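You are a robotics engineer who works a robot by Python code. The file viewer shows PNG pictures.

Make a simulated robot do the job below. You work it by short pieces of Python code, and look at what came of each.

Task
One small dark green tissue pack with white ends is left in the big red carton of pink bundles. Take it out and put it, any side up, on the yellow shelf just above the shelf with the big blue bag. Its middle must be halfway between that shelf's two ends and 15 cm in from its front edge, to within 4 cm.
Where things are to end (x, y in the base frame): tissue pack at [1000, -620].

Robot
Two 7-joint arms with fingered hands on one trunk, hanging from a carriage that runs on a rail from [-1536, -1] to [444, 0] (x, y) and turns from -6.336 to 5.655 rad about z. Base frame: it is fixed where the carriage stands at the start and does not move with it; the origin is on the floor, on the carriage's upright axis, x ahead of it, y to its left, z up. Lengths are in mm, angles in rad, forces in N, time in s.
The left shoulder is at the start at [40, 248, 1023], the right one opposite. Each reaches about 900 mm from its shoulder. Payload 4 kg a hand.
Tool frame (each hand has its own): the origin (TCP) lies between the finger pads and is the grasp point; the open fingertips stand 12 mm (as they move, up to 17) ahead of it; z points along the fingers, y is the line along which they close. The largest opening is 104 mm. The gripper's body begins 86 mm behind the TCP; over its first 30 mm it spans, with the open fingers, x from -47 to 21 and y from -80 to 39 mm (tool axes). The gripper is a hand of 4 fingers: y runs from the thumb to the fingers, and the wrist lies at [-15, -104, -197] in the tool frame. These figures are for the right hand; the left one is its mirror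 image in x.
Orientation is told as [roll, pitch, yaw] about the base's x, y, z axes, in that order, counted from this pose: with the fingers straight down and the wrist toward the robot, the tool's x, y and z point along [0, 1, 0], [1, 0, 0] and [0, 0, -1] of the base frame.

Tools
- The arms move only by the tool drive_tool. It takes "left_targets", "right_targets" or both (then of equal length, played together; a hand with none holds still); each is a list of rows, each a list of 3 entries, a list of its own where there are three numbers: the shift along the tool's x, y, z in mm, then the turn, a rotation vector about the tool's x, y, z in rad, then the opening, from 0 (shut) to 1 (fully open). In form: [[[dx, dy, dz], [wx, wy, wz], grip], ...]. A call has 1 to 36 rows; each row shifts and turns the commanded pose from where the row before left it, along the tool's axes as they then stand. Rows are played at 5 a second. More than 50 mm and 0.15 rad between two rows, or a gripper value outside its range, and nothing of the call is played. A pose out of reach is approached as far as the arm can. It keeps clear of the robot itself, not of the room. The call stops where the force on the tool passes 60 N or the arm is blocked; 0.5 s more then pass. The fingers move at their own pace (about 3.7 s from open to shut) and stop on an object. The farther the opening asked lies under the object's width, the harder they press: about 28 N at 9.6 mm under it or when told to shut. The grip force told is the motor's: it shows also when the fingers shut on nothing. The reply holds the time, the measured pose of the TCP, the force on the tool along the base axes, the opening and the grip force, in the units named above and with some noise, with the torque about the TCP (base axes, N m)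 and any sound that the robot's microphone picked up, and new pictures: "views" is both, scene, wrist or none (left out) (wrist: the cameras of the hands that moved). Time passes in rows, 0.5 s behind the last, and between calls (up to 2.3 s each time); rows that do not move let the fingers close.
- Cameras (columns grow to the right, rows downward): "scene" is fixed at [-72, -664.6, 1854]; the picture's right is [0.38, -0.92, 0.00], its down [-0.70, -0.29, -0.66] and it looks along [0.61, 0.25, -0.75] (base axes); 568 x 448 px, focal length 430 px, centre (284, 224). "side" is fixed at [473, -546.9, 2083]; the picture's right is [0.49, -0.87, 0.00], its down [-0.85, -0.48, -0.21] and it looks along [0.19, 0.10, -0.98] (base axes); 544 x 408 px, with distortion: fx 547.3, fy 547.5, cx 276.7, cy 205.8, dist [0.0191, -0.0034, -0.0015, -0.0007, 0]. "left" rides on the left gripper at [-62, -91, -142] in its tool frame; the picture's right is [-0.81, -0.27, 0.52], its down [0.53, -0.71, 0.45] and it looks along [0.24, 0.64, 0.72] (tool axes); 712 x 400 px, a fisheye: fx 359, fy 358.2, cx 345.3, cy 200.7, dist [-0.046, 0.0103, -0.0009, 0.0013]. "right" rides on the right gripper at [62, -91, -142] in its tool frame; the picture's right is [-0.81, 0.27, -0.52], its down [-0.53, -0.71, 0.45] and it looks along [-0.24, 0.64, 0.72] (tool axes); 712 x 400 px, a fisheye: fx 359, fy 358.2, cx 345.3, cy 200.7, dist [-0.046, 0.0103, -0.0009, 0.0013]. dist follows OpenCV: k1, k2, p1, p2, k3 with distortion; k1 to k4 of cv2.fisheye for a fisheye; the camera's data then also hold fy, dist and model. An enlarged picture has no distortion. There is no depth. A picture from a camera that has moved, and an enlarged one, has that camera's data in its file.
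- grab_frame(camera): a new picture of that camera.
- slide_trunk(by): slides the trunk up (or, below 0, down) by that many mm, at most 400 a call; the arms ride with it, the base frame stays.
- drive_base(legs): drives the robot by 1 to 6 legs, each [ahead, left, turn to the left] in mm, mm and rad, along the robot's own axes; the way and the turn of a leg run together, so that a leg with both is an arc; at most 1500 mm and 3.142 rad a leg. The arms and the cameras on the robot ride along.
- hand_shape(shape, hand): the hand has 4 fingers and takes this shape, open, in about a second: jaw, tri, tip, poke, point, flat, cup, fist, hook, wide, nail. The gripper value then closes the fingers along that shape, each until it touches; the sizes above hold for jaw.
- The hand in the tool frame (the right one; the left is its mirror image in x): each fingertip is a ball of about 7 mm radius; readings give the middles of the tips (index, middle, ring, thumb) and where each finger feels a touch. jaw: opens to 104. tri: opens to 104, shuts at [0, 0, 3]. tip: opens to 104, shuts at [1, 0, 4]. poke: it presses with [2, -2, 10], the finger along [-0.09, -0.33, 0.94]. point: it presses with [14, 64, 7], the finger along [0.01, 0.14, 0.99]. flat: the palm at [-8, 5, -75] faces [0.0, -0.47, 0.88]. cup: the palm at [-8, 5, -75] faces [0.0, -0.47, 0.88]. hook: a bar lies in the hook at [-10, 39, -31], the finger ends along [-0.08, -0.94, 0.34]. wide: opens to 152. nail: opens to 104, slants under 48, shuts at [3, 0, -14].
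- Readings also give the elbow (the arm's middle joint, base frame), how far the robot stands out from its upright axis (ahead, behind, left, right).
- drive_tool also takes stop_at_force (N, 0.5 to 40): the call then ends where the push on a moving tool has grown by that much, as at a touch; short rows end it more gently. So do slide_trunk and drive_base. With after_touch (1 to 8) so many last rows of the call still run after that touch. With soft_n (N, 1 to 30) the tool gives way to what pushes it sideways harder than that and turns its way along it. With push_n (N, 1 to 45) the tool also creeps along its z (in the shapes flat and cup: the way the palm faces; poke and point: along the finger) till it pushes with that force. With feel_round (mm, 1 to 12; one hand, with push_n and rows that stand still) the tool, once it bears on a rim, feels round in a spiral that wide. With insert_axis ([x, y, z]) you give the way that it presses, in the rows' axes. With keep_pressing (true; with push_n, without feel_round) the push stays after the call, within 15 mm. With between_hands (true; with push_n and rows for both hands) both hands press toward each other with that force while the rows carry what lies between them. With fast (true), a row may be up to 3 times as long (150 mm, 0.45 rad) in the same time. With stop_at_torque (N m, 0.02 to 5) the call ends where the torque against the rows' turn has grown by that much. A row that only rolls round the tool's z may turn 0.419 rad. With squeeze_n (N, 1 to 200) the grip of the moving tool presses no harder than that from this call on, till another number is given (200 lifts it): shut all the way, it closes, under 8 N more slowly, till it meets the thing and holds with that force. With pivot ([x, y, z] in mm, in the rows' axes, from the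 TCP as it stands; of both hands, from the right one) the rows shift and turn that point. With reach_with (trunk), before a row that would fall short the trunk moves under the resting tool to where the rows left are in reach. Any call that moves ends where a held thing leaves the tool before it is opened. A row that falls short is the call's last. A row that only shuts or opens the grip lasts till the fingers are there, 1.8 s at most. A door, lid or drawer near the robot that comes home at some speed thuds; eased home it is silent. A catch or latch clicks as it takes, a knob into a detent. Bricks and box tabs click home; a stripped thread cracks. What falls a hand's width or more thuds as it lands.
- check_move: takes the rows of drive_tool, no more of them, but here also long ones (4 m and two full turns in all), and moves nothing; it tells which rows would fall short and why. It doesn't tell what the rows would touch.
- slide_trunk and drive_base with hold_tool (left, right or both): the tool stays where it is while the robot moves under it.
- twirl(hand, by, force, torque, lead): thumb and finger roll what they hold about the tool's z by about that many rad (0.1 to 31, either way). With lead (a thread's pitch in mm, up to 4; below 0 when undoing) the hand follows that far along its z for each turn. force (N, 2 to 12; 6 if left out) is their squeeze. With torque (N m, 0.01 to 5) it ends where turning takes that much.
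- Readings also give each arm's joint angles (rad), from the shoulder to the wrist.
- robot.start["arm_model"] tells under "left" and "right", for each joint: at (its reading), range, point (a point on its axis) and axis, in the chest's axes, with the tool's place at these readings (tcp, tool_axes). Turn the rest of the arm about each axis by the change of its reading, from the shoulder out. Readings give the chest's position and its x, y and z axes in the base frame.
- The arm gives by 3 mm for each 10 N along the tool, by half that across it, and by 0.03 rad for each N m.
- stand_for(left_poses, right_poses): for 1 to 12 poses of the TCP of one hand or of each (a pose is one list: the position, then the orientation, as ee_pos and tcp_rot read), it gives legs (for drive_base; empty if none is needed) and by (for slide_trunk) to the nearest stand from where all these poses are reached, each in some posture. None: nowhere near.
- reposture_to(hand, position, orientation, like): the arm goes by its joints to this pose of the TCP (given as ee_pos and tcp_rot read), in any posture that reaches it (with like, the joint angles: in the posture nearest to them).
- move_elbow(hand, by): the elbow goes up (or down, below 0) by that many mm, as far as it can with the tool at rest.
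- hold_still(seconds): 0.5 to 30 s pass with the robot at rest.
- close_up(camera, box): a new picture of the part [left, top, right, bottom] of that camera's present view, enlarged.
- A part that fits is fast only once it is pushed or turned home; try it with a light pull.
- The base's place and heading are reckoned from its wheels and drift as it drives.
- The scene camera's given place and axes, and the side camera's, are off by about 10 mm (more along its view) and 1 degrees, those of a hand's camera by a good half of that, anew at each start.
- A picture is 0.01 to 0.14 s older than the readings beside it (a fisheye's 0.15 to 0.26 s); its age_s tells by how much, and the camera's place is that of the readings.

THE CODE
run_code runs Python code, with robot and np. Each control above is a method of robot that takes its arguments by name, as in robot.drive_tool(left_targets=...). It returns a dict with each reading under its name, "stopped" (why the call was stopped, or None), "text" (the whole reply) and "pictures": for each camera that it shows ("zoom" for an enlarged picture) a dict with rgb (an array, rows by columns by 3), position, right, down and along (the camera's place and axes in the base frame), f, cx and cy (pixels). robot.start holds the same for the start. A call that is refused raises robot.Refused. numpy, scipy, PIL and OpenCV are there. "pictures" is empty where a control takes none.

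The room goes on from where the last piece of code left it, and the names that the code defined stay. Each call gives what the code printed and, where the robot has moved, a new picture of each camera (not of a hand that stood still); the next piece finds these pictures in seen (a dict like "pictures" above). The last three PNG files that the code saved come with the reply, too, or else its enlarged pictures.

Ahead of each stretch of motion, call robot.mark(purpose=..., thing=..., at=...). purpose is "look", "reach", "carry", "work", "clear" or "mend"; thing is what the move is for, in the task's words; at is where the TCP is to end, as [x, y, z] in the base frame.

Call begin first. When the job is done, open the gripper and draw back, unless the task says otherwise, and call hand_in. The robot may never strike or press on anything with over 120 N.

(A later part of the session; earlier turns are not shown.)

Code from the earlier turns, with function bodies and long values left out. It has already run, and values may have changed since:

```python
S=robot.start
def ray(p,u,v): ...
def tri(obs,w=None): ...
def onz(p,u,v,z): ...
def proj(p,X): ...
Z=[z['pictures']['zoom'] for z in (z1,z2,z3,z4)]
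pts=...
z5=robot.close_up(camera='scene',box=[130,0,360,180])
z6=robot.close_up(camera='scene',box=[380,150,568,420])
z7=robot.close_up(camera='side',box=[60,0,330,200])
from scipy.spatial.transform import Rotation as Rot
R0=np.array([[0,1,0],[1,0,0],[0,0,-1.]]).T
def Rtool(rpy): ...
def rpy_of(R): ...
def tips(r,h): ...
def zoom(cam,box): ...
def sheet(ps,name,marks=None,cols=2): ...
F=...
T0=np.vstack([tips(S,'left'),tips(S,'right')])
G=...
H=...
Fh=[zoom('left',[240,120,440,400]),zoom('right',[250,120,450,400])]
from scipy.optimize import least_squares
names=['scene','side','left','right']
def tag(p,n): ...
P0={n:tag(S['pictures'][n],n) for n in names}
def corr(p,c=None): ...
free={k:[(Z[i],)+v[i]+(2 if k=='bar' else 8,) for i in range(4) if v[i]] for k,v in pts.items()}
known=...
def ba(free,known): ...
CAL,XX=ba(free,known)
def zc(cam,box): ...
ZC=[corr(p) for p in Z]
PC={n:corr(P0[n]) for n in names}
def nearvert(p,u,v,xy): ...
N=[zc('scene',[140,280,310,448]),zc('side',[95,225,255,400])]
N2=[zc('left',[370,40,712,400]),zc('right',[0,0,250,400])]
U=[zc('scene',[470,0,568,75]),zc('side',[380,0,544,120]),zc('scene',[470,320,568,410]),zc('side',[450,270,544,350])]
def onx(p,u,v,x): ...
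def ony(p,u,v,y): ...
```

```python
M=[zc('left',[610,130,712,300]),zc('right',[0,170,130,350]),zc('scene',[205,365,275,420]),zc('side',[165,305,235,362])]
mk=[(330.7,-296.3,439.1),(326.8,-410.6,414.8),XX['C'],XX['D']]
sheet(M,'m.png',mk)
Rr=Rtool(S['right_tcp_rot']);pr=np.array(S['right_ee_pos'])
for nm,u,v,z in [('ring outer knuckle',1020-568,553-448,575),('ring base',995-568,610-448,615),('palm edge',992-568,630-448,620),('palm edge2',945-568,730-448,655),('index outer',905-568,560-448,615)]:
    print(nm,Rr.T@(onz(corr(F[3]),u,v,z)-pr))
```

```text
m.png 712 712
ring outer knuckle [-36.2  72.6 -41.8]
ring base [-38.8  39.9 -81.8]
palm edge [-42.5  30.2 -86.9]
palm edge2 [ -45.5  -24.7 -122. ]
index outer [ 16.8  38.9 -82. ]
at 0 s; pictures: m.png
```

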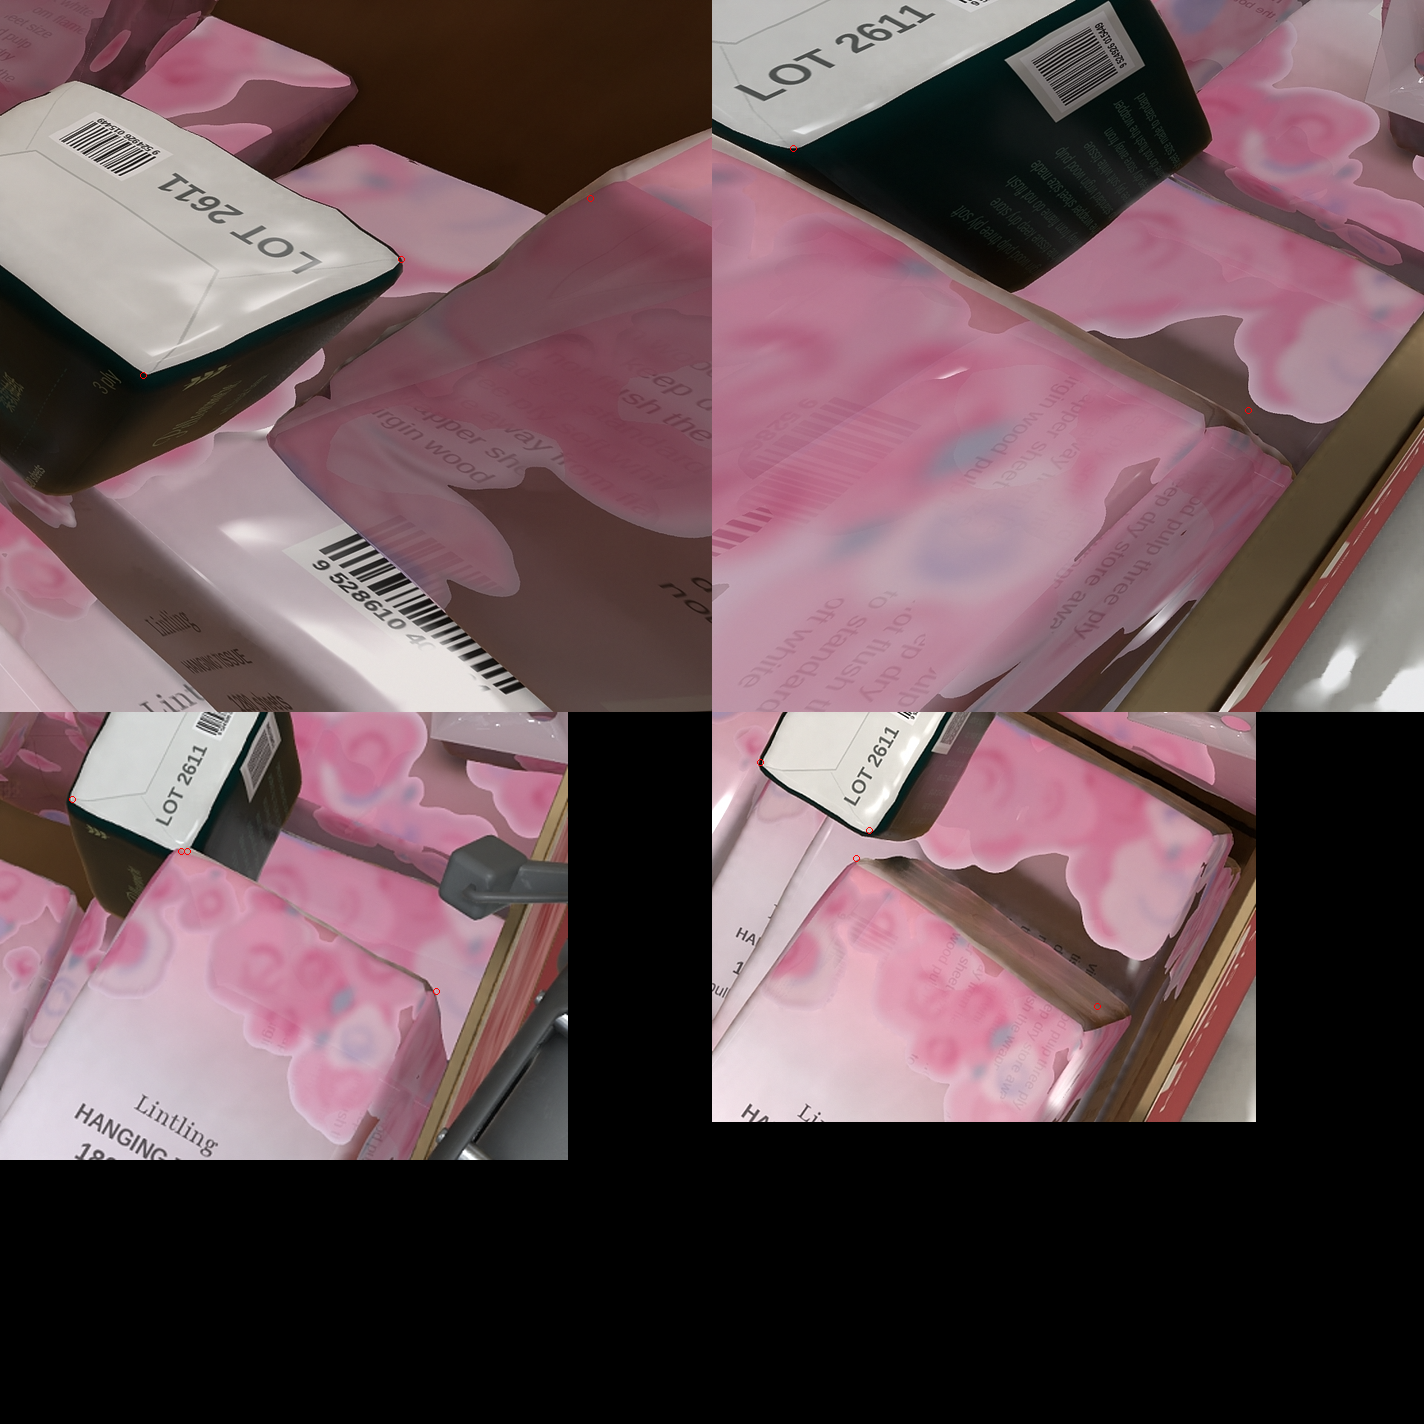

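```python
from scipy.interpolate import CubicSpline, PchipInterpolator
from scipy.spatial.transform import Slerp
def Rg(yaw,tilt):  # yaw about z, then fingers tilted toward +x
    return Rot.from_euler('y',-tilt,degrees=True).as_matrix()@Rot.from_euler('z',yaw,degrees=True).as_matrix()@R0
def pose(r,h): return np.array(r[h+'_ee_pos'],float),Rtool(r[h+'_tcp_rot'])
def torows(p,R,poses,grips):
    rows=[]
    if np.isscalar(grips): grips=[grips]*len(poses)
    for (q,Q),g in zip(poses,grips):
        rows.append([(R.T@(q-p)).tolist(),Rot.from_matrix(R.T@Q).as_rotvec().tolist(),float(g)]);p,R=q,Q
    return rows
def ease(n,a=0.25):
    t=(np.arange(n)+.5)/n;v=np.minimum(1,np.minimum(t,1-t)/a);s=np.cumsum(v);return s/s[-1]
def path(wps,n,a=0.25):
    P=np.array([w[0] for w in wps],float);Rs=Rot.from_matrix([w[1] for w in wps])
    d=[max(np.linalg.norm(P[i+1]-P[i])/50,(Rs[i].inv()*Rs[i+1]).magnitude()/.15) for i in range(len(P)-1)]
    s=np.r_[0,np.cumsum(d)];s/=s[-1]
    f=PchipInterpolator(s,P);sl=Slerp(s,Rs)
    return [(f(t),sl(min(t,1)).as_matrix()) for t in ease(n,a)]
def lim(rows): return round(max(np.linalg.norm(r[0]) for r in rows),1),round(max(np.linalg.norm(r[1]) for r in rows),3)
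AM=S['arm_model']
def fk(h,q,cp=(0,0,1023),ca=np.eye(3)):
    m=AM[h];R=np.eye(3);t=np.zeros(3);pts=[]
    for i in range(7):
        p=np.array(m['point'][i]);pts.append(R@p+t)
        Ri=Rot.from_rotvec(np.array(m['axis'][i])*(q[i]-m['at'][i])).as_matrix()
        t=t+R@(p-Ri@p);R=R@Ri
    return np.array(cp)+ca@(R@np.array(m['tcp'])+t),ca@R@np.array(m['tool_axes']).T,np.array(cp)+np.array(pts)@ca.T
def ik(h,p,R,q0,cp=(0,0,1023),ca=np.eye(3)):
    lo,hi=np.array(AM[h]['range']).T
    def res(q):
        a,B,_=fk(h,q,cp,ca);return np.r_[a-p,200*Rot.from_matrix(B@R.T).as_rotvec(),2*(q-q0)]
    o=least_squares(res,np.clip(q0,lo+1e-3,hi-1e-3),bounds=(lo,hi));return o.x,np.linalg.norm(o.fun[:6])
def preview(h,poses,q,cp=(0,0,1023),ca=np.eye(3),step=2):
    for i,(p,R) in enumerate(poses):
        q,e=ik(h,p,R,np.array(q),cp,ca);pp=fk(h,q,cp,ca)[2]
        if i%step==0 or i==len(poses)-1: print(i,p,'err',round(e,1),'q',np.round(q,2).tolist(),'elbow',pp[3],'wrist',pp[5])
    return q
pR,RR=pose(S,'right');pL,RL=pose(S,'left')
RG=Rg(-90,12)
wr=[(pR,RR),((390,-520,622),Rg(-15,2)),((392,-450,650),Rg(-36,5)),((394,-345,632),Rg(-63,9)),((394,-275,560),Rg(-84,11)),((394,-263,480),RG)]
PR=path(wr,19)
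wl=[(pL,RL),((360,-25,625),RL),((310,90,665),RL)]
PL=path(wl,12);PL+= [PL[-1]]*(len(PR)-len(PL))
rr=torows(pR,RR,PR,1);rl=torows(pL,RL,PL,1);print(lim(rr),lim(rl))
qg=preview('right',PR+[(np.array([394,-263,382.]),RG)],S['right_joint angles'])
preview('left',PL[:12],S['left_joint angles'],step=4)
print(robot.check_move(left_targets=rl+[[[0,0,0],[0,0,0],1]],right_targets=torows(pR,RR,PR+[(np.array([394,-263,382.]),RG)],1))['text'])
print(robot.stand_for(right_poses=[[1012,-620,1242]+rpy_of(RG).tolist(),[780,-600,1290]+rpy_of(Rg(-90,35)).tolist()]))
```

```text
(np.float64(36.4), np.float64(0.121)) (np.float64(29.4), np.float64(0.0))
0 [ 387.6 -524.6  538.6] err 0.0 q [-0.49, 0.63, 0.41, 1.78, 0.88, -0.86, -0.24] elbow [ -55.7 -450.4  785.9] wrist [ 282.3 -538.   735.5]
2 [ 388.7 -523.6  580.9] err 0.0 q [-0.51, 0.61, 0.48, 1.9, 0.78, -0.95, -0.08] elbow [ -63.1 -445.   784.5] wrist [ 280.1 -526.9  776.4]
4 [ 390.3 -516.5  628.3] err 0.0 q [-0.49, 0.53, 0.54, 2.06, 0.59, -1.1, 0.18] elbow [ -63.8 -427.2  771.1] wrist [ 278.1 -498.9  821. ]
6 [ 391.6 -467.4  648.5] err 0.0 q [-0.43, 0.38, 0.44, 2.24, 0.26, -1.27, 0.48] elbow [ -56.8 -382.3  742.1] wrist [ 280.  -425.7  837.8]
8 [ 392.9 -414.4  647.5] err 0.0 q [-0.37, 0.22, 0.27, 2.32, -0.1, -1.39, 0.72] elbow [ -45.1 -327.8  718.6] wrist [ 287.3 -351.4  834.4]
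10 [ 393.9 -359.8  636.4] err 0.0 q [-0.32, 0.06, 0.08, 2.31, -0.45, -1.48, 0.96] elbow [ -34.2 -270.4  706.4] wrist [ 299.1 -278.3  821.9]
12 [ 394.  -306.8  607.1] err 0.0 q [-0.3, -0.09, -0.07, 2.21, -0.73, -1.53, 1.24] elbow [ -26.2 -217.8  705.3] wrist [ 315.4 -211.7  793.7]
14 [ 394.  -272.1  549.6] err 0.0 q [-0.28, -0.19, -0.11, 2.01, -0.87, -1.51, 1.53] elbow [ -19.2 -183.2  709.2] wrist [ 332.1 -169.3  738.4]
16 [ 394.  -263.7  499.2] err 0.0 q [-0.27, -0.21, -0.1, 1.85, -0.89, -1.43, 1.69] elbow [ -15.  -178.1  709.5] wrist [ 336.7 -159.6  688.7]
18 [ 394. -263.  480.] err 0.0 q [-0.26, -0.21, -0.09, 1.79, -0.89, -1.4, 1.74] elbow [ -11.8 -177.9  709. ] wrist [ 338.3 -158.5  669.8]
19 [ 394. -263.  382.] err 0.0 q [-0.18, -0.17, -0.06, 1.44, -0.9, -1.22, 1.96] elbow [  12.5 -190.6  703.4] wrist [ 338.3 -158.5  571.8]
0 [385.  -54.3 527.3] err 0.0 q [0.52, 0.27, -1.41, 1.76, -0.08, -1.47, 1.43] elbow [203.4 304.7 746.7] wrist [280.4 -38.9 724.4]
4 [364.6 -31.5 615.9] err 0.0 q [0.55, 0.34, -1.35, 2.05, -0.02, -1.7, 1.37] elbow [211.5 329.1 757.9] wrist [259.9 -16.  813.1]
8 [327.7  44.3 660. ] err 0.0 q [0.52, 0.58, -1.31, 2.38, 0.02, -1.78, 1.36] elbow [189.4 401.8 777.3] wrist [223.   59.8 857.2]
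11 [310.  90. 665.] err 0.0 q [0.48, 0.76, -1.29, 2.5, 0.03, -1.73, 1.38] elbow [165.  450.4 800. ] wrist [205.4 105.4 862.1]
every row is in reach
left fingertips at the last pose, as now bent (base frame): [[367.0, 83.0, 663.0], [368.0, 100.0, 662.0], [369.0, 117.0, 666.0], [250.0, 89.0, 664.0]]
right fingertips at the last pose, as now bent (base frame): [[402.0, -322.0, 380.0], [385.0, -323.0, 376.0], [368.0, -323.0, 376.0], [396.0, -205.0, 380.0]]
{'stopped': None, 'text': 'legs: [[440.8, 0.4, 0.0], [0.0, 0.0, 0.262]]\nby: 200.0', 'legs': [[440.8, 0.4, 0.0], [0.0, 0.0, 0.262]], 'by': 200.0, 'pictures': {}}
at 0 s; pictures: scene, side
```

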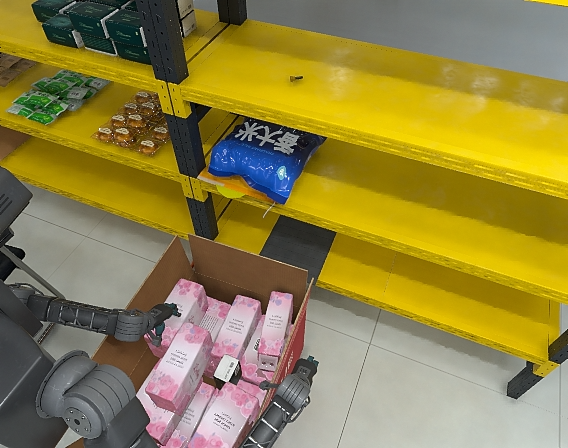

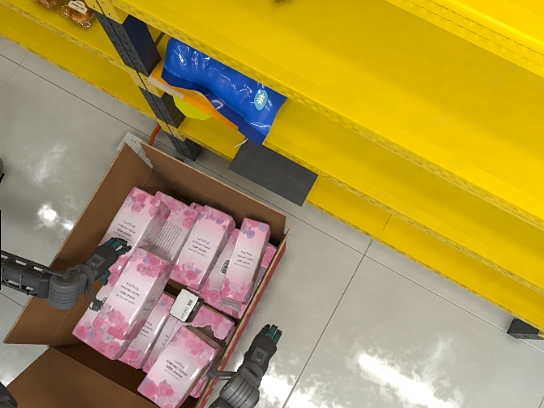

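```python
wl=[(pL,RL),((365,-25,612),RL),((330,70,645),RL)]
PL=path(wl,12);PL+= [PL[-1]]*(len(PR)-len(PL))
rl=torows(pL,RL,PL,1)
robot.mark(purpose='reach',thing='tissue pack',at=[394,-263,382])
r=robot.drive_tool(left_targets=rl,right_targets=rr)
print(r['text'])
```

```text
time_s: 4.2
left_ee_pos: [327.8, 69.3, 645.5]
left_tcp_rot: [-0.002, -0.001, 0.0]
left_contact_force: [-0.3, -0.3, 0.1]
left_torque: [0.02, 0.01, 0.0]
left_opening: 103.6
left_finger_force: 0.0
left_shape: jaw
left_fingertips: [[-6.2, 58.5, 2.8], [10.8, 59.1, 4.1], [27.6, 60.1, -0.1], [-0.5, -58.6, 1.9]]
left_joint angles: [0.497, 0.677, -1.304, 2.393, 0.021, -1.703, 1.367]
left_elbow: [175.5, 427.4, 788.0]
right_ee_pos: [395.9, -263.4, 480.1]
right_tcp_rot: [0.207, 0.0, -1.567]
right_contact_force: [-0.5, 0.1, -0.2]
right_torque: [0.01, 0.03, -0.02]
right_opening: 103.6
right_finger_force: 0.1
right_shape: jaw
right_fingertips: [[6.2, 57.6, 2.7], [-10.7, 58.4, 3.4], [-27.5, 59.2, 0.8], [0.0, -58.4, 1.5]]
right_joint angles: [-0.145, 0.225, -0.417, 1.792, -0.52, -1.679, 2.051]
right_elbow: [20.8, -310.6, 702.0]
left joints allow a turn about the tool's z of: [4.887, -0.349]
right joints allow a turn about the tool's z of: [1.222, -2.443]
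trunk travel left (down, up): [-145.0, 618.0]
robot x, y, heading: [-0.9, 0.9, -0.004]
stands out: [439.0, 94.0, 500.0, 378.0]
chest position: [0.0, 0.3, 1022.6]
chest axes: [[1.0, 0.0, 0.0], [0.0, 1.0, 0.0001], [0.0, -0.0001, 1.0]]
at 4 s; pictures: scene, right, left, side
```

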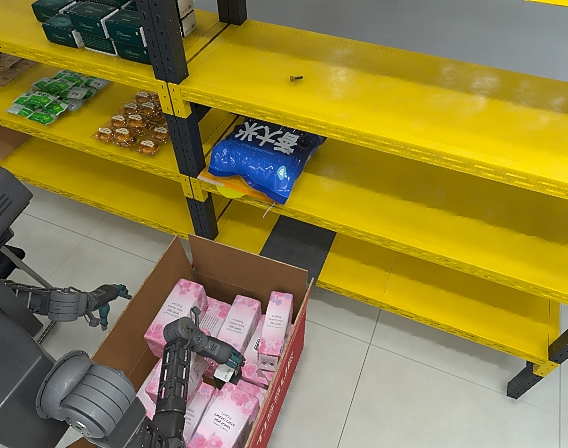

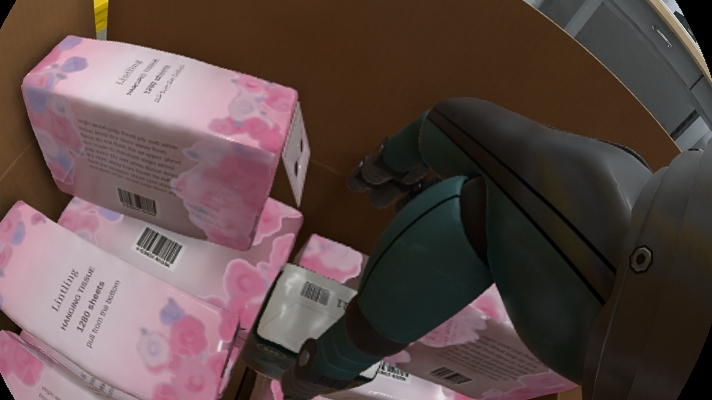

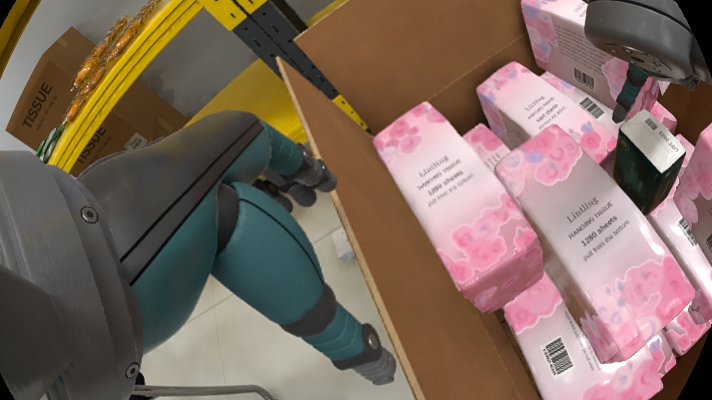

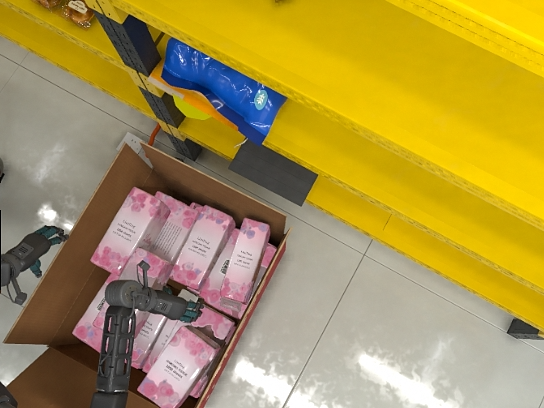

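```python
K=[tag(zoom('right',[230,130,430,400]),'right'),tag(zoom('left',[570,40,712,230]),'left')]
T1=tips(r,'right')
sheet([corr(k) for k in K],'k.png',[XX[k] for k in ('A','B','C','D','bar','hole1','hole2')]+list(T1)+[(330.7,-296.3,439.1)])
```

```text
k.png 712 712
at 4 s; pictures: k.png
```

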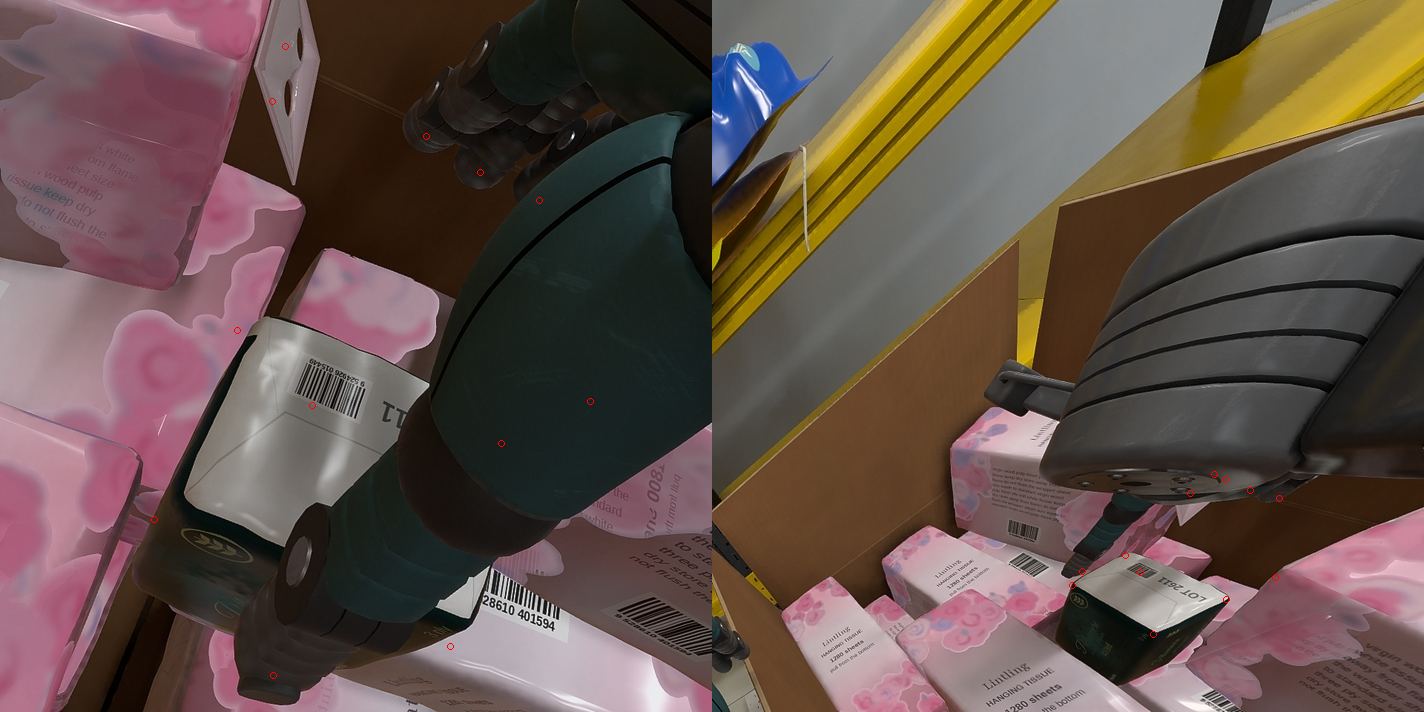

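```python
free['bar']+=[(K[0],328,393,2),(K[1],431,569,2)]
free['hole1']+=[(K[0],289,99,2)];free['hole2']+=[(K[0],299,45,2)]
free['A']+=[(K[0],181,501,8),(K[1],364,583,4)];free['B']+=[(K[0],264,318,8),(K[1],417,552,4)]
free['C']+=[(K[1],517,597,4)];free['D']+=[(K[1],444,630,4),(K[0],472,620,8)]
free['string']+=[(K[1],97,250,2)];free['bag']+=[(K[1],120,56,2)]
free['nearb']=[(Z[0],265,301,5),(Z[1],258,325,5),(K[1],1278-712,574,4)]
known2=known+[(T1[3],K[1],362,567,4)]
CAL0=CAL
CAL,XX=ba(free,known2)
```

```text
scene [-0.1  1.6  4.2] [-1.2 -0.1 -0.1]
side [-3.4  1.6 -5.4] [-0.  -0.2  0.2]
left [-1.4 -1.4 -7.3] [-0.3 -0.1  0.6]
right [ 4.1 -1.1 11.5] [-0.1  0.1  0. ]
A [ 418.6 -237.6  413.1] [1.3 1.4 2.8] [1.7, 3.6, 5.6, 1.1, 2.6, 0.8]
B [ 420.  -292.1  409.4] [1.4 1.5 2.8] [2.3, 7.1, 3.6, 2.6, 5.1, 1.1]
C [ 337.5 -292.   410.9] [1.3 1.5 2.6] [1.3, 5.1, 4.5, 3.2, 1.2]
D [ 339.3 -238.4  410.6] [1.5 1.8 4. ] [3.4, 1.2, 7.1, 1.0, 7.0]
bar [ 394.  -277.6  414.6] [0.7 0.9 1.7] [2.3, 0.9, 1.2, 1.1, 2.2, 2.4]
hole1 [ 443.7 -374.   408.4] [0.6 0.9 1.7] [1.3, 1.5, 0.9, 1.3, 1.7]
hole2 [ 449.8 -402.   406.8] [0.8 1.4 2.1] [1.3, 1.1, 0.7]
slotU [ 850.6   76.3 1046.7] [4.9 4.5 5.5] [0.4, 0.3]
holeU [ 850.3   76.4 1090. ] [5.1 4.6 5.5] [0.1, 0.1]
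brU [ 851.5   53.2 1027.3] [4.8 4.3 5.4] [0.9, 0.7]
holeP [853.3  74.7 996.9] [4.8 4.3 5.5] [0.0, 0.0]
holeM [851.5 114.6 703.5] [4.5 4.1 6.3] [0.8, 0.7]
brM [851.8  52.3 642.2] [4.2 3.7 6.3] [0.4, 0.3]
tagc [839.9 -23.9 779. ] [4.  3.3 5.4] [0.5, 0.4]
string [ 808.8 -220.6  716.8] [2.9 2.2 3. ] [1.2, 1.0, 0.9]
bag [ 819.9 -294.5  802.4] [2.9 2.4 3. ] [1.1, 0.4, 0.9]
bolt [ 990.7 -248.5 1147.3] [6.1 4.1 6.2] [0.6, 0.4]
Lplate [378.2 -48.4 656.5] [2.4 3.3 6.3] [5.7, 8.2]
Rplate [ 380.8 -537.5  654.9] [2.1 1.9 6.3] [0.9, 1.1]
nearb [ 327.4 -297.9  443.6] [1.6 1.9 3.5] [2.2, 2.1, 0.3]
[[-2.0, 3.0], [-2.0, 5.0], [-6.0, -22.0], [-1.0, 1.0], [2.0, 0.0], [3.0, -18.0], [-3.0, 5.0], [-2.0, -4.0], [-2.0, -1.0], [-3.0, 6.0], [2.0, 5.0]]
at 4 s; pictures: none, as the robot has not moved
```

```python
def brief(r,h='right'):
    print('t',r['time_s'],'stop',r['stopped'],'pos',r[h+'_ee_pos'],'rot',r[h+'_tcp_rot'],'F',r[h+'_contact_force'],'open',r[h+'_opening'],'grip',r[h+'_finger_force'])
p,R=pose(r,'right')
pg=np.array([390,-265,384.])
PP=path([(p,R),(pg,RG)],7,a=.35)
robot.mark(purpose='reach',thing='tissue pack',at=pg.tolist())
r=robot.drive_tool(right_targets=torows(p,R,PP,np.linspace(.97,.78,7)),squeeze_n=14)
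brief(r)
if r['stopped'] is None and np.linalg.norm(r['right_contact_force'])<3:
    r=robot.drive_tool(right_targets=[[[0,0,0],[0,0,0],0.]],squeeze_n=14)
print(r['text'])
```

```text
t 6.1 stop None pos [389.7, -264.9, 384.7] rot [0.205, 0.0, -1.577] F [-0.4, 0.9, 0.1] open 79.0 grip 0.1
time_s: 10.9
left_ee_pos: [327.5, 69.2, 645.3]
left_tcp_rot: [-0.002, -0.001, 0.0]
left_contact_force: [0.8, 0.3, 0.7]
left_mean force: [-0.03, 0.05, -0.07]
left_torque: [0.0, 0.0, -0.01]
left_opening: 103.6
left_finger_force: 0.1
left_shape: jaw
left_fingertips: [[-6.2, 58.5, 2.8], [10.8, 59.1, 4.1], [27.6, 60.1, -0.1], [-0.5, -58.6, 1.9]]
left_joint angles: [0.496, 0.677, -1.306, 2.393, 0.019, -1.702, 1.367]
left_elbow: [175.5, 427.4, 788.0]
right_ee_pos: [389.7, -264.7, 384.7]
right_tcp_rot: [0.204, -0.001, -1.574]
right_contact_force: [-0.4, 0.2, -0.1]
right_mean force: [-0.71, -0.33, -0.01]
right_torque: [-0.06, 0.02, 0.05]
right_opening: 9.0
right_finger_force: 14.1
right_shape: jaw
right_fingertips: [[4.0, 1.4, 3.4], [-12.4, 1.7, 5.3], [-28.0, 8.0, 0.1], [0.7, -32.1, 2.7]]
right_joint angles: [-0.086, 0.222, -0.494, 1.466, -0.499, -1.478, 2.243]
right_elbow: [40.1, -306.0, 703.8]
right joints allow a turn about the tool's z of: [1.571, -6.283]
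trunk travel left (down, up): [-145.0, 618.0]
robot x, y, heading: [-0.9, 0.9, -0.004]
stands out: [434.0, 94.0, 500.0, 380.0]
chest position: [-0.3, 0.2, 1023.1]
chest axes: [[1.0, 0.0, -0.0003], [0.0, 1.0, 0.0], [0.0003, 0.0, 1.0]]
at 11 s; pictures: scene, right, side
```

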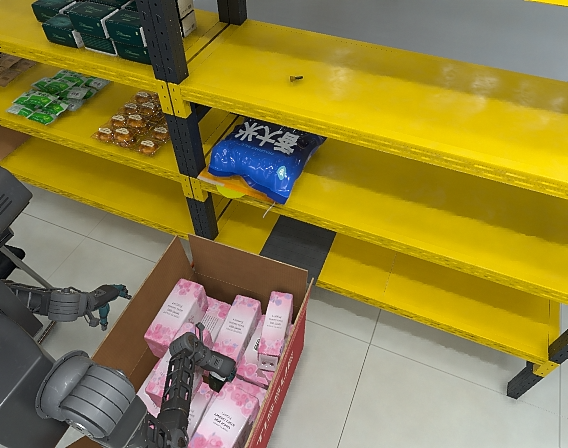

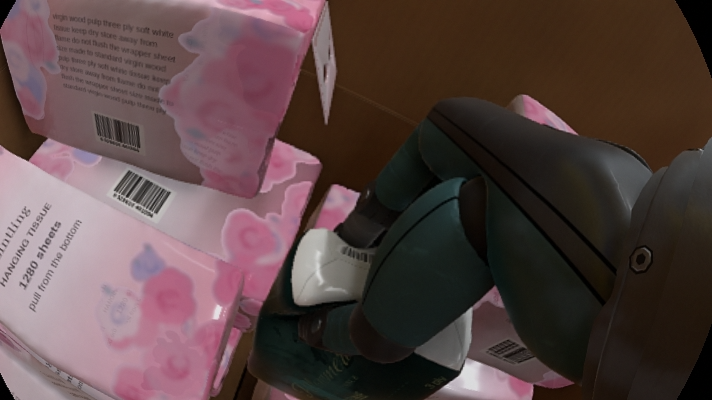

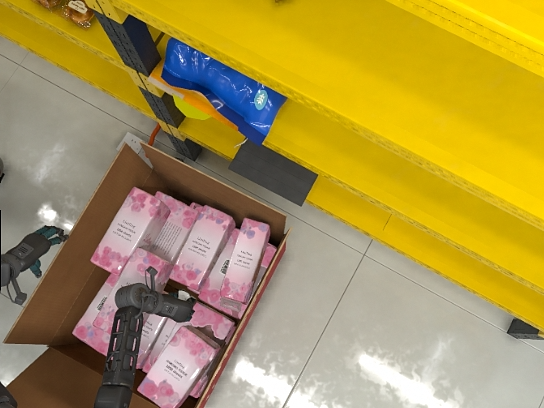

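```python
K2=[zc('right',[230,170,500,400]),zc('left',[590,80,712,230]),zc('scene',[190,335,270,405]),zc('side',[145,270,225,340])]
sheet(K2,'k2.png',[XX[k] for k in ('A','B','C','D','bar')]+list(tips(r,'right')))
print([k for k in r.keys()])
```

```text
k2.png 712 712
['stopped', 'text', 'time_s', 'left_ee_pos', 'left_tcp_rot', 'left_contact_force', 'left_mean force', 'left_torque', 'left_opening', 'left_finger_force', 'left_shape', 'left_fingertips', 'left_joint angles', 'left_elbow', 'right_ee_pos', 'right_tcp_rot', 'right_contact_force', 'right_mean force', 'right_torque', 'right_opening', 'right_finger_force', 'right_shape', 'right_fingertips', 'right_joint angles', 'right_elbow', "right joints allow a turn about the tool's z of", 'trunk travel left (down, up)', 'robot x, y, heading', 'stands out', 'chest position', 'chest axes', 'pictures']
at 14 s; pictures: k2.png
```

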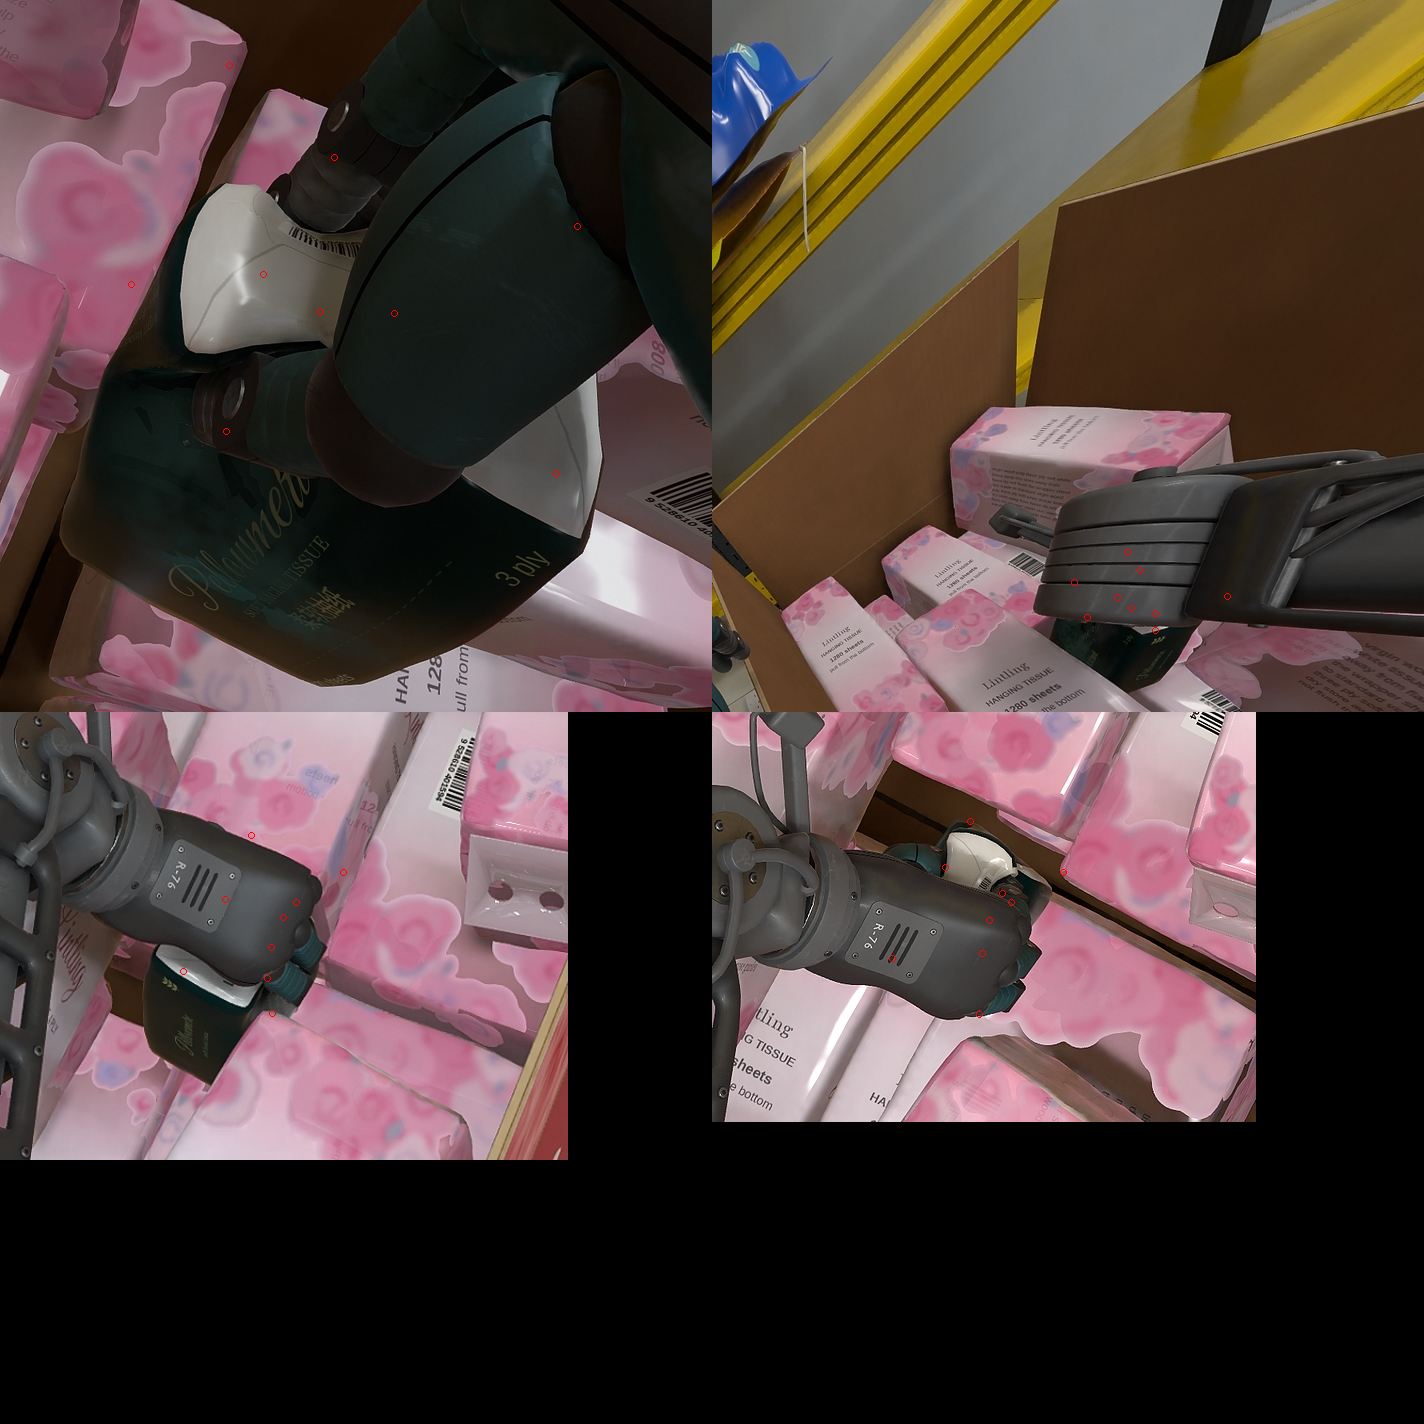

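```python
p,R=pose(r,'right')
robot.mark(purpose='carry',thing='tissue pack',at=[1010,-633,1242])
PP=path([(p,R),(p+[14,0,180],R)],9,a=.35)
r=robot.drive_tool(right_targets=torows(p,R,PP,0))
print(r['text'])
```

```text
time_s: 16.4
left_ee_pos: [327.8, 69.2, 645.4]
left_tcp_rot: [-0.002, -0.001, 0.0]
left_contact_force: [-0.5, -0.3, 1.0]
left_torque: [-0.02, -0.01, -0.02]
left_opening: 103.6
left_finger_force: 0.1
left_shape: jaw
left_fingertips: [[-6.2, 58.5, 2.8], [10.8, 59.1, 4.1], [27.6, 60.1, -0.1], [-0.5, -58.6, 1.9]]
left_joint angles: [0.496, 0.677, -1.306, 2.391, 0.019, -1.7, 1.367]
left_elbow: [175.5, 427.4, 788.0]
right_ee_pos: [403.6, -266.0, 564.4]
right_tcp_rot: [0.206, -0.001, -1.575]
right_contact_force: [-0.7, 0.9, -1.1]
right_torque: [-0.04, -0.02, -0.01]
right_opening: 7.5
right_finger_force: 14.2
right_shape: jaw
right_fingertips: [[5.7, -0.5, 3.1], [-12.4, 1.7, 5.3], [-27.0, 7.7, 0.2], [1.6, -28.8, 1.6]]
right_joint angles: [-0.082, 0.293, -0.435, 1.998, -0.457, -1.904, 1.97]
right_elbow: [43.2, -329.2, 707.0]
right joints allow a turn about the tool's z of: [0.524, -2.269]
trunk travel left (down, up): [-145.0, 618.0]
robot x, y, heading: [-0.9, 0.9, -0.004]
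stands out: [448.0, 94.0, 500.0, 400.0]
chest position: [-0.1, 0.2, 1023.3]
chest axes: [[1.0, 0.0, -0.0001], [0.0, 1.0, 0.0], [0.0001, 0.0, 1.0]]
at 16 s; pictures: scene, right, side
```

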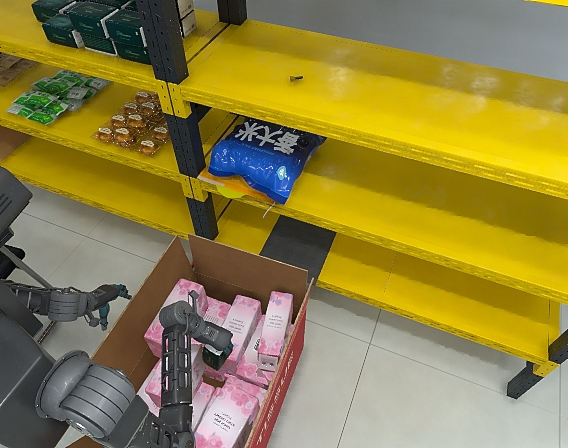

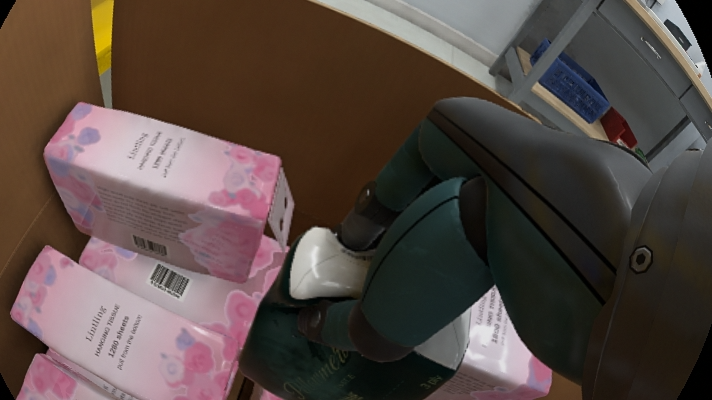

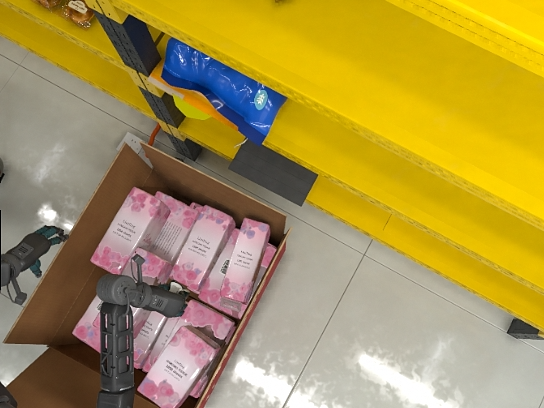

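```python
r_hold=r
K3=[zc('right',[220,200,490,400]),zc('left',[570,10,712,170]),zc('scene',[175,315,255,385]),zc('side',[120,265,210,335])]
p,R=pose(r,'right');sh=p-np.array([389.7,-264.7,384.7])
box=[XX[k]+sh+[0,0,dz] for k in 'ABCD' for dz in (0,-118)]
sheet(K3,'k3.png',box)
q=np.array(r['right_joint angles'])
for cx,hd,dz in [(380,20,400),(400,20,400),(420,15,400),(440,10,400),(400,20,500),(420,15,500),(420,15,560)]:
    ca=Rot.from_euler('z',hd,degrees=True).as_matrix()
    qq,e=ik('right',np.array([1010,-632,1240.]),RG,np.array([1.0,.3,-.4,.9,-.5,-1.6,2.]),(cx,0,1023+dz),ca)
    pp=fk('right',qq,(cx,0,1023+dz),ca)[2]
    print(cx,hd,dz,round(e,1),np.round(qq,2).tolist(),pp[1],pp[3],pp[5])
```

```text
k3.png 712 712
380 20 400 0.1 [0.4, 0.79, 0.66, 1.45, -0.17, -1.77, 1.04] [ 502.5 -219.6 1423. ] [ 684.8 -412.2 1233.5] [ 954.4 -527.5 1429.8]
400 20 400 0.1 [0.35, 0.75, 0.73, 1.53, -0.19, -1.79, 0.99] [ 522.5 -219.6 1423. ] [ 696.3 -407.6 1221.2] [ 954.4 -527.5 1429.8]
420 15 400 0.1 [0.38, 0.75, 0.59, 1.56, -0.13, -1.82, 1.05] [ 522.9 -229.5 1423. ] [ 687.4 -426.6 1222.3] [ 954.4 -527.5 1429.8]
440 10 400 0.0 [0.42, 0.75, 0.44, 1.58, -0.07, -1.84, 1.11] [ 522.5 -237.6 1423. ] [ 679.  -444.3 1225.5] [ 954.4 -527.5 1429.8]
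400 20 500 0.1 [0.18, 0.66, 0.74, 1.49, -0.15, -1.61, 1.12] [ 522.5 -219.6 1523. ] [ 658.  -399.5 1287.4] [ 954.4 -527.5 1429.8]
420 15 500 0.1 [0.21, 0.66, 0.6, 1.52, -0.11, -1.64, 1.17] [ 522.9 -229.5 1523. ] [ 650.9 -416.  1288.4] [ 954.4 -527.5 1429.8]
420 15 560 0.1 [0.13, 0.64, 0.57, 1.45, -0.08, -1.52, 1.26] [ 522.9 -229.5 1583. ] [ 632.6 -415.  1338.5] [ 954.4 -527.5 1429.8]
at 19 s; pictures: k3.png
```

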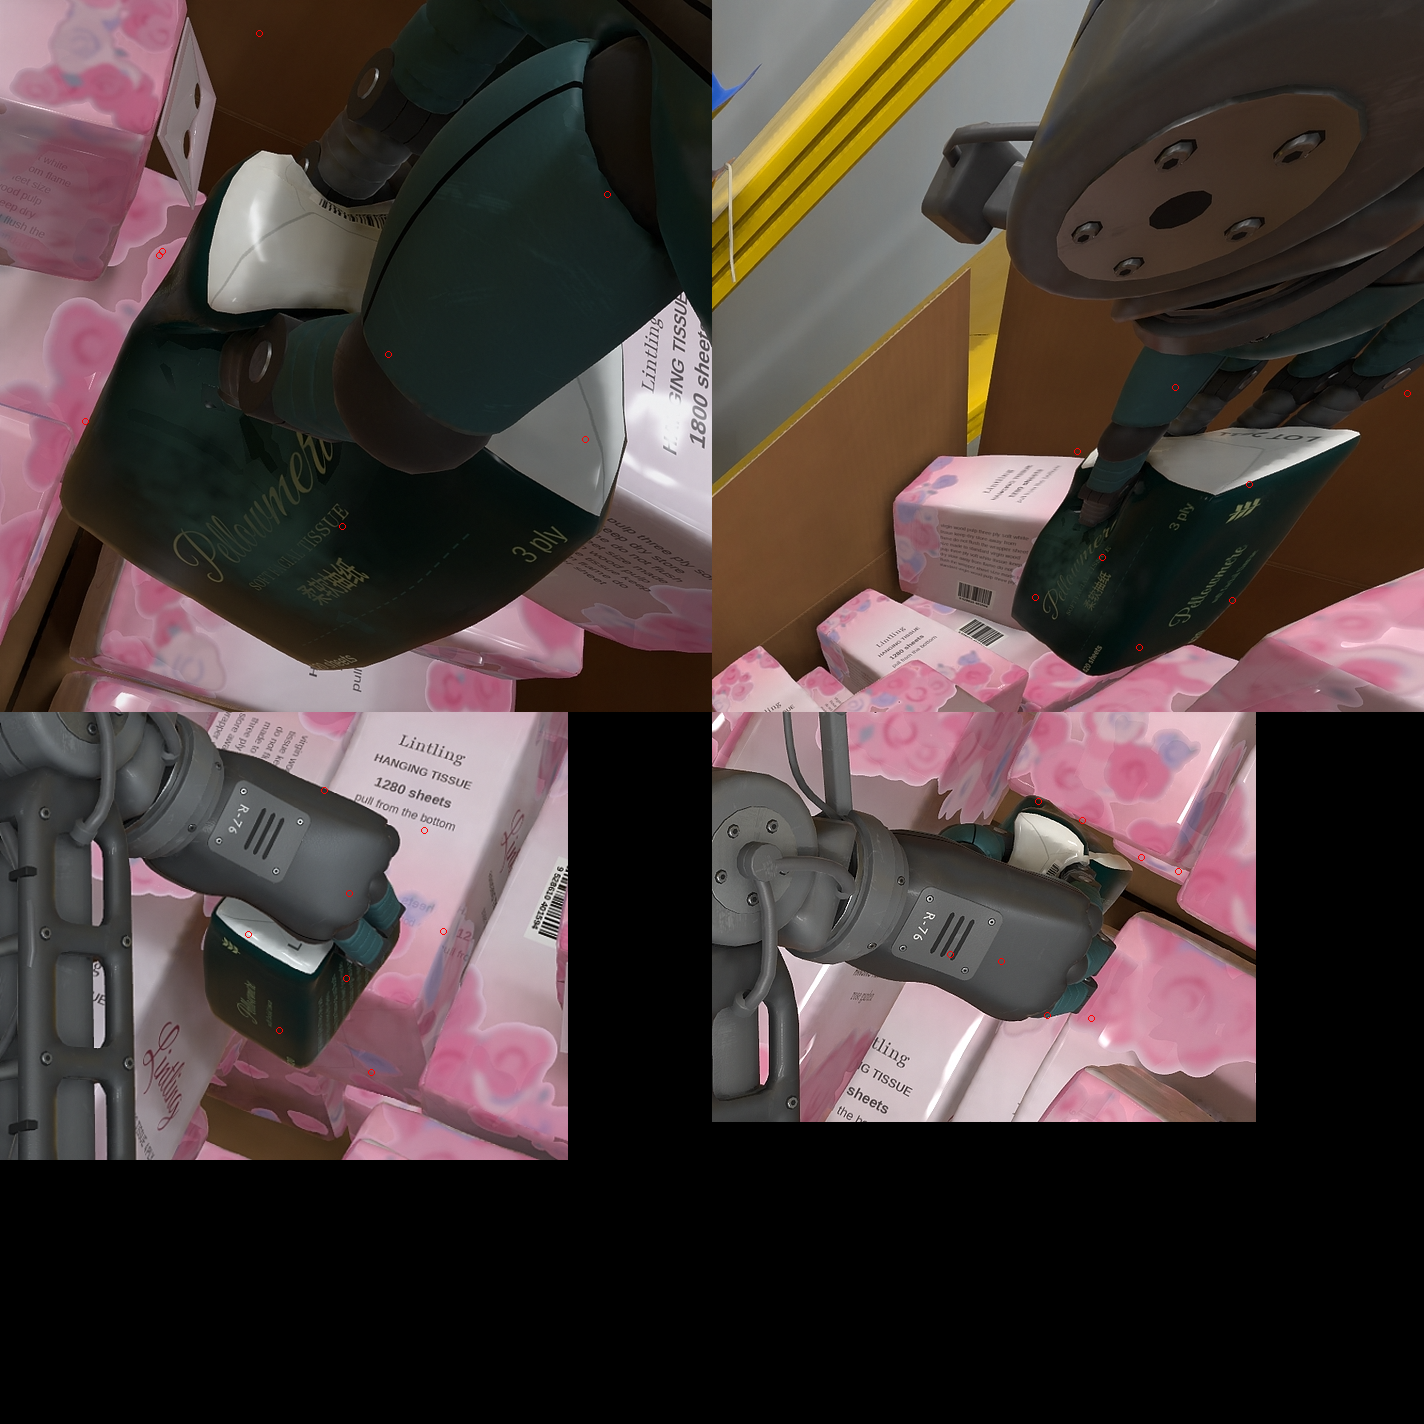

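```python
HC={'Ab':[(K3[0],65,510),(K3[1],302,612),(K3[3],318,85)],'Db':[(K3[0],330,668),(K3[1],380,674),(K3[2],212,303)],'Dt':[(K3[0],600,517),(K3[1],504,495),(K3[2],213,193)],'Ct':[(K3[1],646,431),(K3[2],313,263)],'Cb':[(K3[1],488,640),(K3[2],300,356)],'Bb':[(K3[3],421,150),(K3[2],398,235)],'At':[(K3[0],208,305),(K3[1],370,462),(K3[3],305,103)]}
HP={}
for k,v in HC.items():
    X,e=tri(v);HP[k]=X-p;print(k,X-p,e)
```

```text
Ab [ 24.3  51.6 -80.9] [2.2, 1.9, 3.2]
Db [-55.   60.4 -87.8] [1.3, 2.5, 2.8]
Dt [-48.6  43.5  35.1] [2.8, 2.5, 2.8]
Ct [-54.9 -10.7  23.2] [0.9, 0.9]
Cb [-65.    6.7 -89.9] [0.7, 0.7]
Bb [  23.    -0.9 -120.6] [0.5, 0.5]
At [19.2 32.7 28.4] [0.6, 0.9, 0.5]
at 19 s; pictures: none, as the robot has not moved
```

```python
robot.mark(purpose='carry',thing='tissue pack',at=[1018,-642,1240])
r=robot.slide_trunk(by=400);brief(r);print(r['right_fingertips'],r['chest position'])
p,R=pose(r,'right')
RP=Rot.from_euler('x',-4,degrees=True).as_matrix()@Rg(-90,13)
def RT(t): return Rot.from_euler('x',-4,degrees=True).as_matrix()@Rg(-90,t)
p_pre=np.array([470,-635,1285.])
P1=path([(p,R),(p_pre,RT(42))],17)
q=preview('right',P1,r['right_joint angles'],r['chest position'])
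off=np.array([350,0,0.])
P2=path([(p_pre,RT(42)),(np.array([950,-640,1275])-off,RT(25)),(np.array([1018,-642,1256])-off,RP)],10)
q=preview('right',P2,q,r['chest position'])
print(lim(torows(p,R,P1+P2,0)))
print(robot.check_move(right_targets=torows(p,R,P1+P2,0))['text'])
```

```text
t 24.3 stop None pos [402.0, -267.3, 963.1] rot [0.206, -0.001, -1.575] F [-0.2, 0.0, -1.1] open 6.4 grip 14.0
[[5.7, -0.5, 3.1], [-12.4, 1.7, 5.3], [-27.0, 7.7, 0.2], [2.8, -29.0, 2.9]] [0.6, -0.1, 1423.3]
0 [ 402.6 -270.7  966.1] err 0.0 q [-0.09, 0.3, -0.43, 2.01, -0.45, -1.9, 1.97] elbow [  40.2 -333.4 1108.7] wrist [ 347.1 -165.6 1155.6]
2 [ 407.6 -297.8  989.8] err 0.0 q [-0.11, 0.36, -0.37, 2.08, -0.42, -1.89, 1.94] elbow [  36.  -351.1 1114. ] wrist [ 344.6 -191.9 1176.5]
4 [ 417.4 -350.3 1035.8] err 0.0 q [-0.14, 0.45, -0.23, 2.19, -0.35, -1.86, 1.89] elbow [  28.6 -382.  1126.3] wrist [ 340.1 -242.9 1216.2]
6 [ 428.  -407.9 1086.2] err 0.0 q [-0.17, 0.52, -0.04, 2.27, -0.24, -1.81, 1.82] elbow [  22.2 -409.6 1140.6] wrist [ 335.9 -298.9 1258.4]
8 [ 438.7 -465.6 1136.7] err 0.0 q [-0.19, 0.58, 0.17, 2.3, -0.11, -1.74, 1.75] elbow [  19.9 -430.1 1153.6] wrist [ 332.3 -355.1 1299.5]
10 [ 449.3 -523.2 1187.1] err 0.0 q [-0.17, 0.62, 0.36, 2.27, 0.01, -1.66, 1.66] elbow [  24.9 -446.3 1164.8] wrist [ 329.5 -411.4 1339.4]
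12 [ 460.  -580.8 1237.5] err 0.0 q [-0.12, 0.67, 0.52, 2.19, 0.13, -1.59, 1.57] elbow [  37.6 -462.4 1177.5] wrist [ 327.7 -467.9 1378.2]
14 [ 467.5 -621.4 1273.1] err 0.0 q [-0.07, 0.72, 0.6, 2.11, 0.2, -1.53, 1.52] elbow [  49.8 -475.  1189.2] wrist [ 327.  -507.9 1405. ]
16 [ 470. -635. 1285.] err 0.0 q [-0.05, 0.74, 0.62, 2.08, 0.23, -1.51, 1.5] elbow [  54.2 -479.5 1193.9] wrist [ 326.9 -521.2 1413.9]
0 [ 475.4 -635.2 1285. ] err 0.0 q [-0.03, 0.75, 0.6, 2.06, 0.23, -1.52, 1.5] elbow [  59.2 -482.7 1197.6] wrist [ 333.9 -521.3 1415.6]
2 [ 518.1 -637.  1283.4] err 0.0 q [0.16, 0.85, 0.39, 1.9, 0.21, -1.58, 1.52] elbow [ 101.5 -500.3 1225.6] wrist [ 390.5 -522.2 1426.9]
4 [ 570.6 -639.  1278.6] err 0.0 q [0.47, 0.87, 0.11, 1.65, 0.16, -1.62, 1.47] elbow [ 162.1 -497.9 1252.4] wrist [ 462.2 -523.2 1436.3]
6 [ 622.4 -640.7 1270.6] err 0.0 q [0.79, 0.78, -0.12, 1.34, 0.07, -1.63, 1.38] elbow [ 227.  -474.7 1281. ] wrist [ 537.4 -524.  1441.5]
8 [ 663.  -641.9 1257.8] err 0.0 q [1.04, 0.67, -0.27, 0.98, -0.03, -1.58, 1.31] elbow [ 278.9 -444.3 1318.2] wrist [ 601.  -524.5 1437.9]
9 [ 668. -642. 1256.] err 0.0 q [1.08, 0.66, -0.28, 0.93, -0.04, -1.57, 1.3] elbow [ 285.5 -439.5 1324.7] wrist [ 609.  -524.6 1437. ]
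(np.float64(38.7), np.float64(0.078))
every row is in reach
right fingertips at the last pose, as now bent (base frame): [[674.0, -642.0, 1256.0], [656.0, -643.0, 1250.0], [641.0, -649.0, 1252.0], [670.0, -613.0, 1253.0]]
at 25 s; pictures: scene, right, left, side
```

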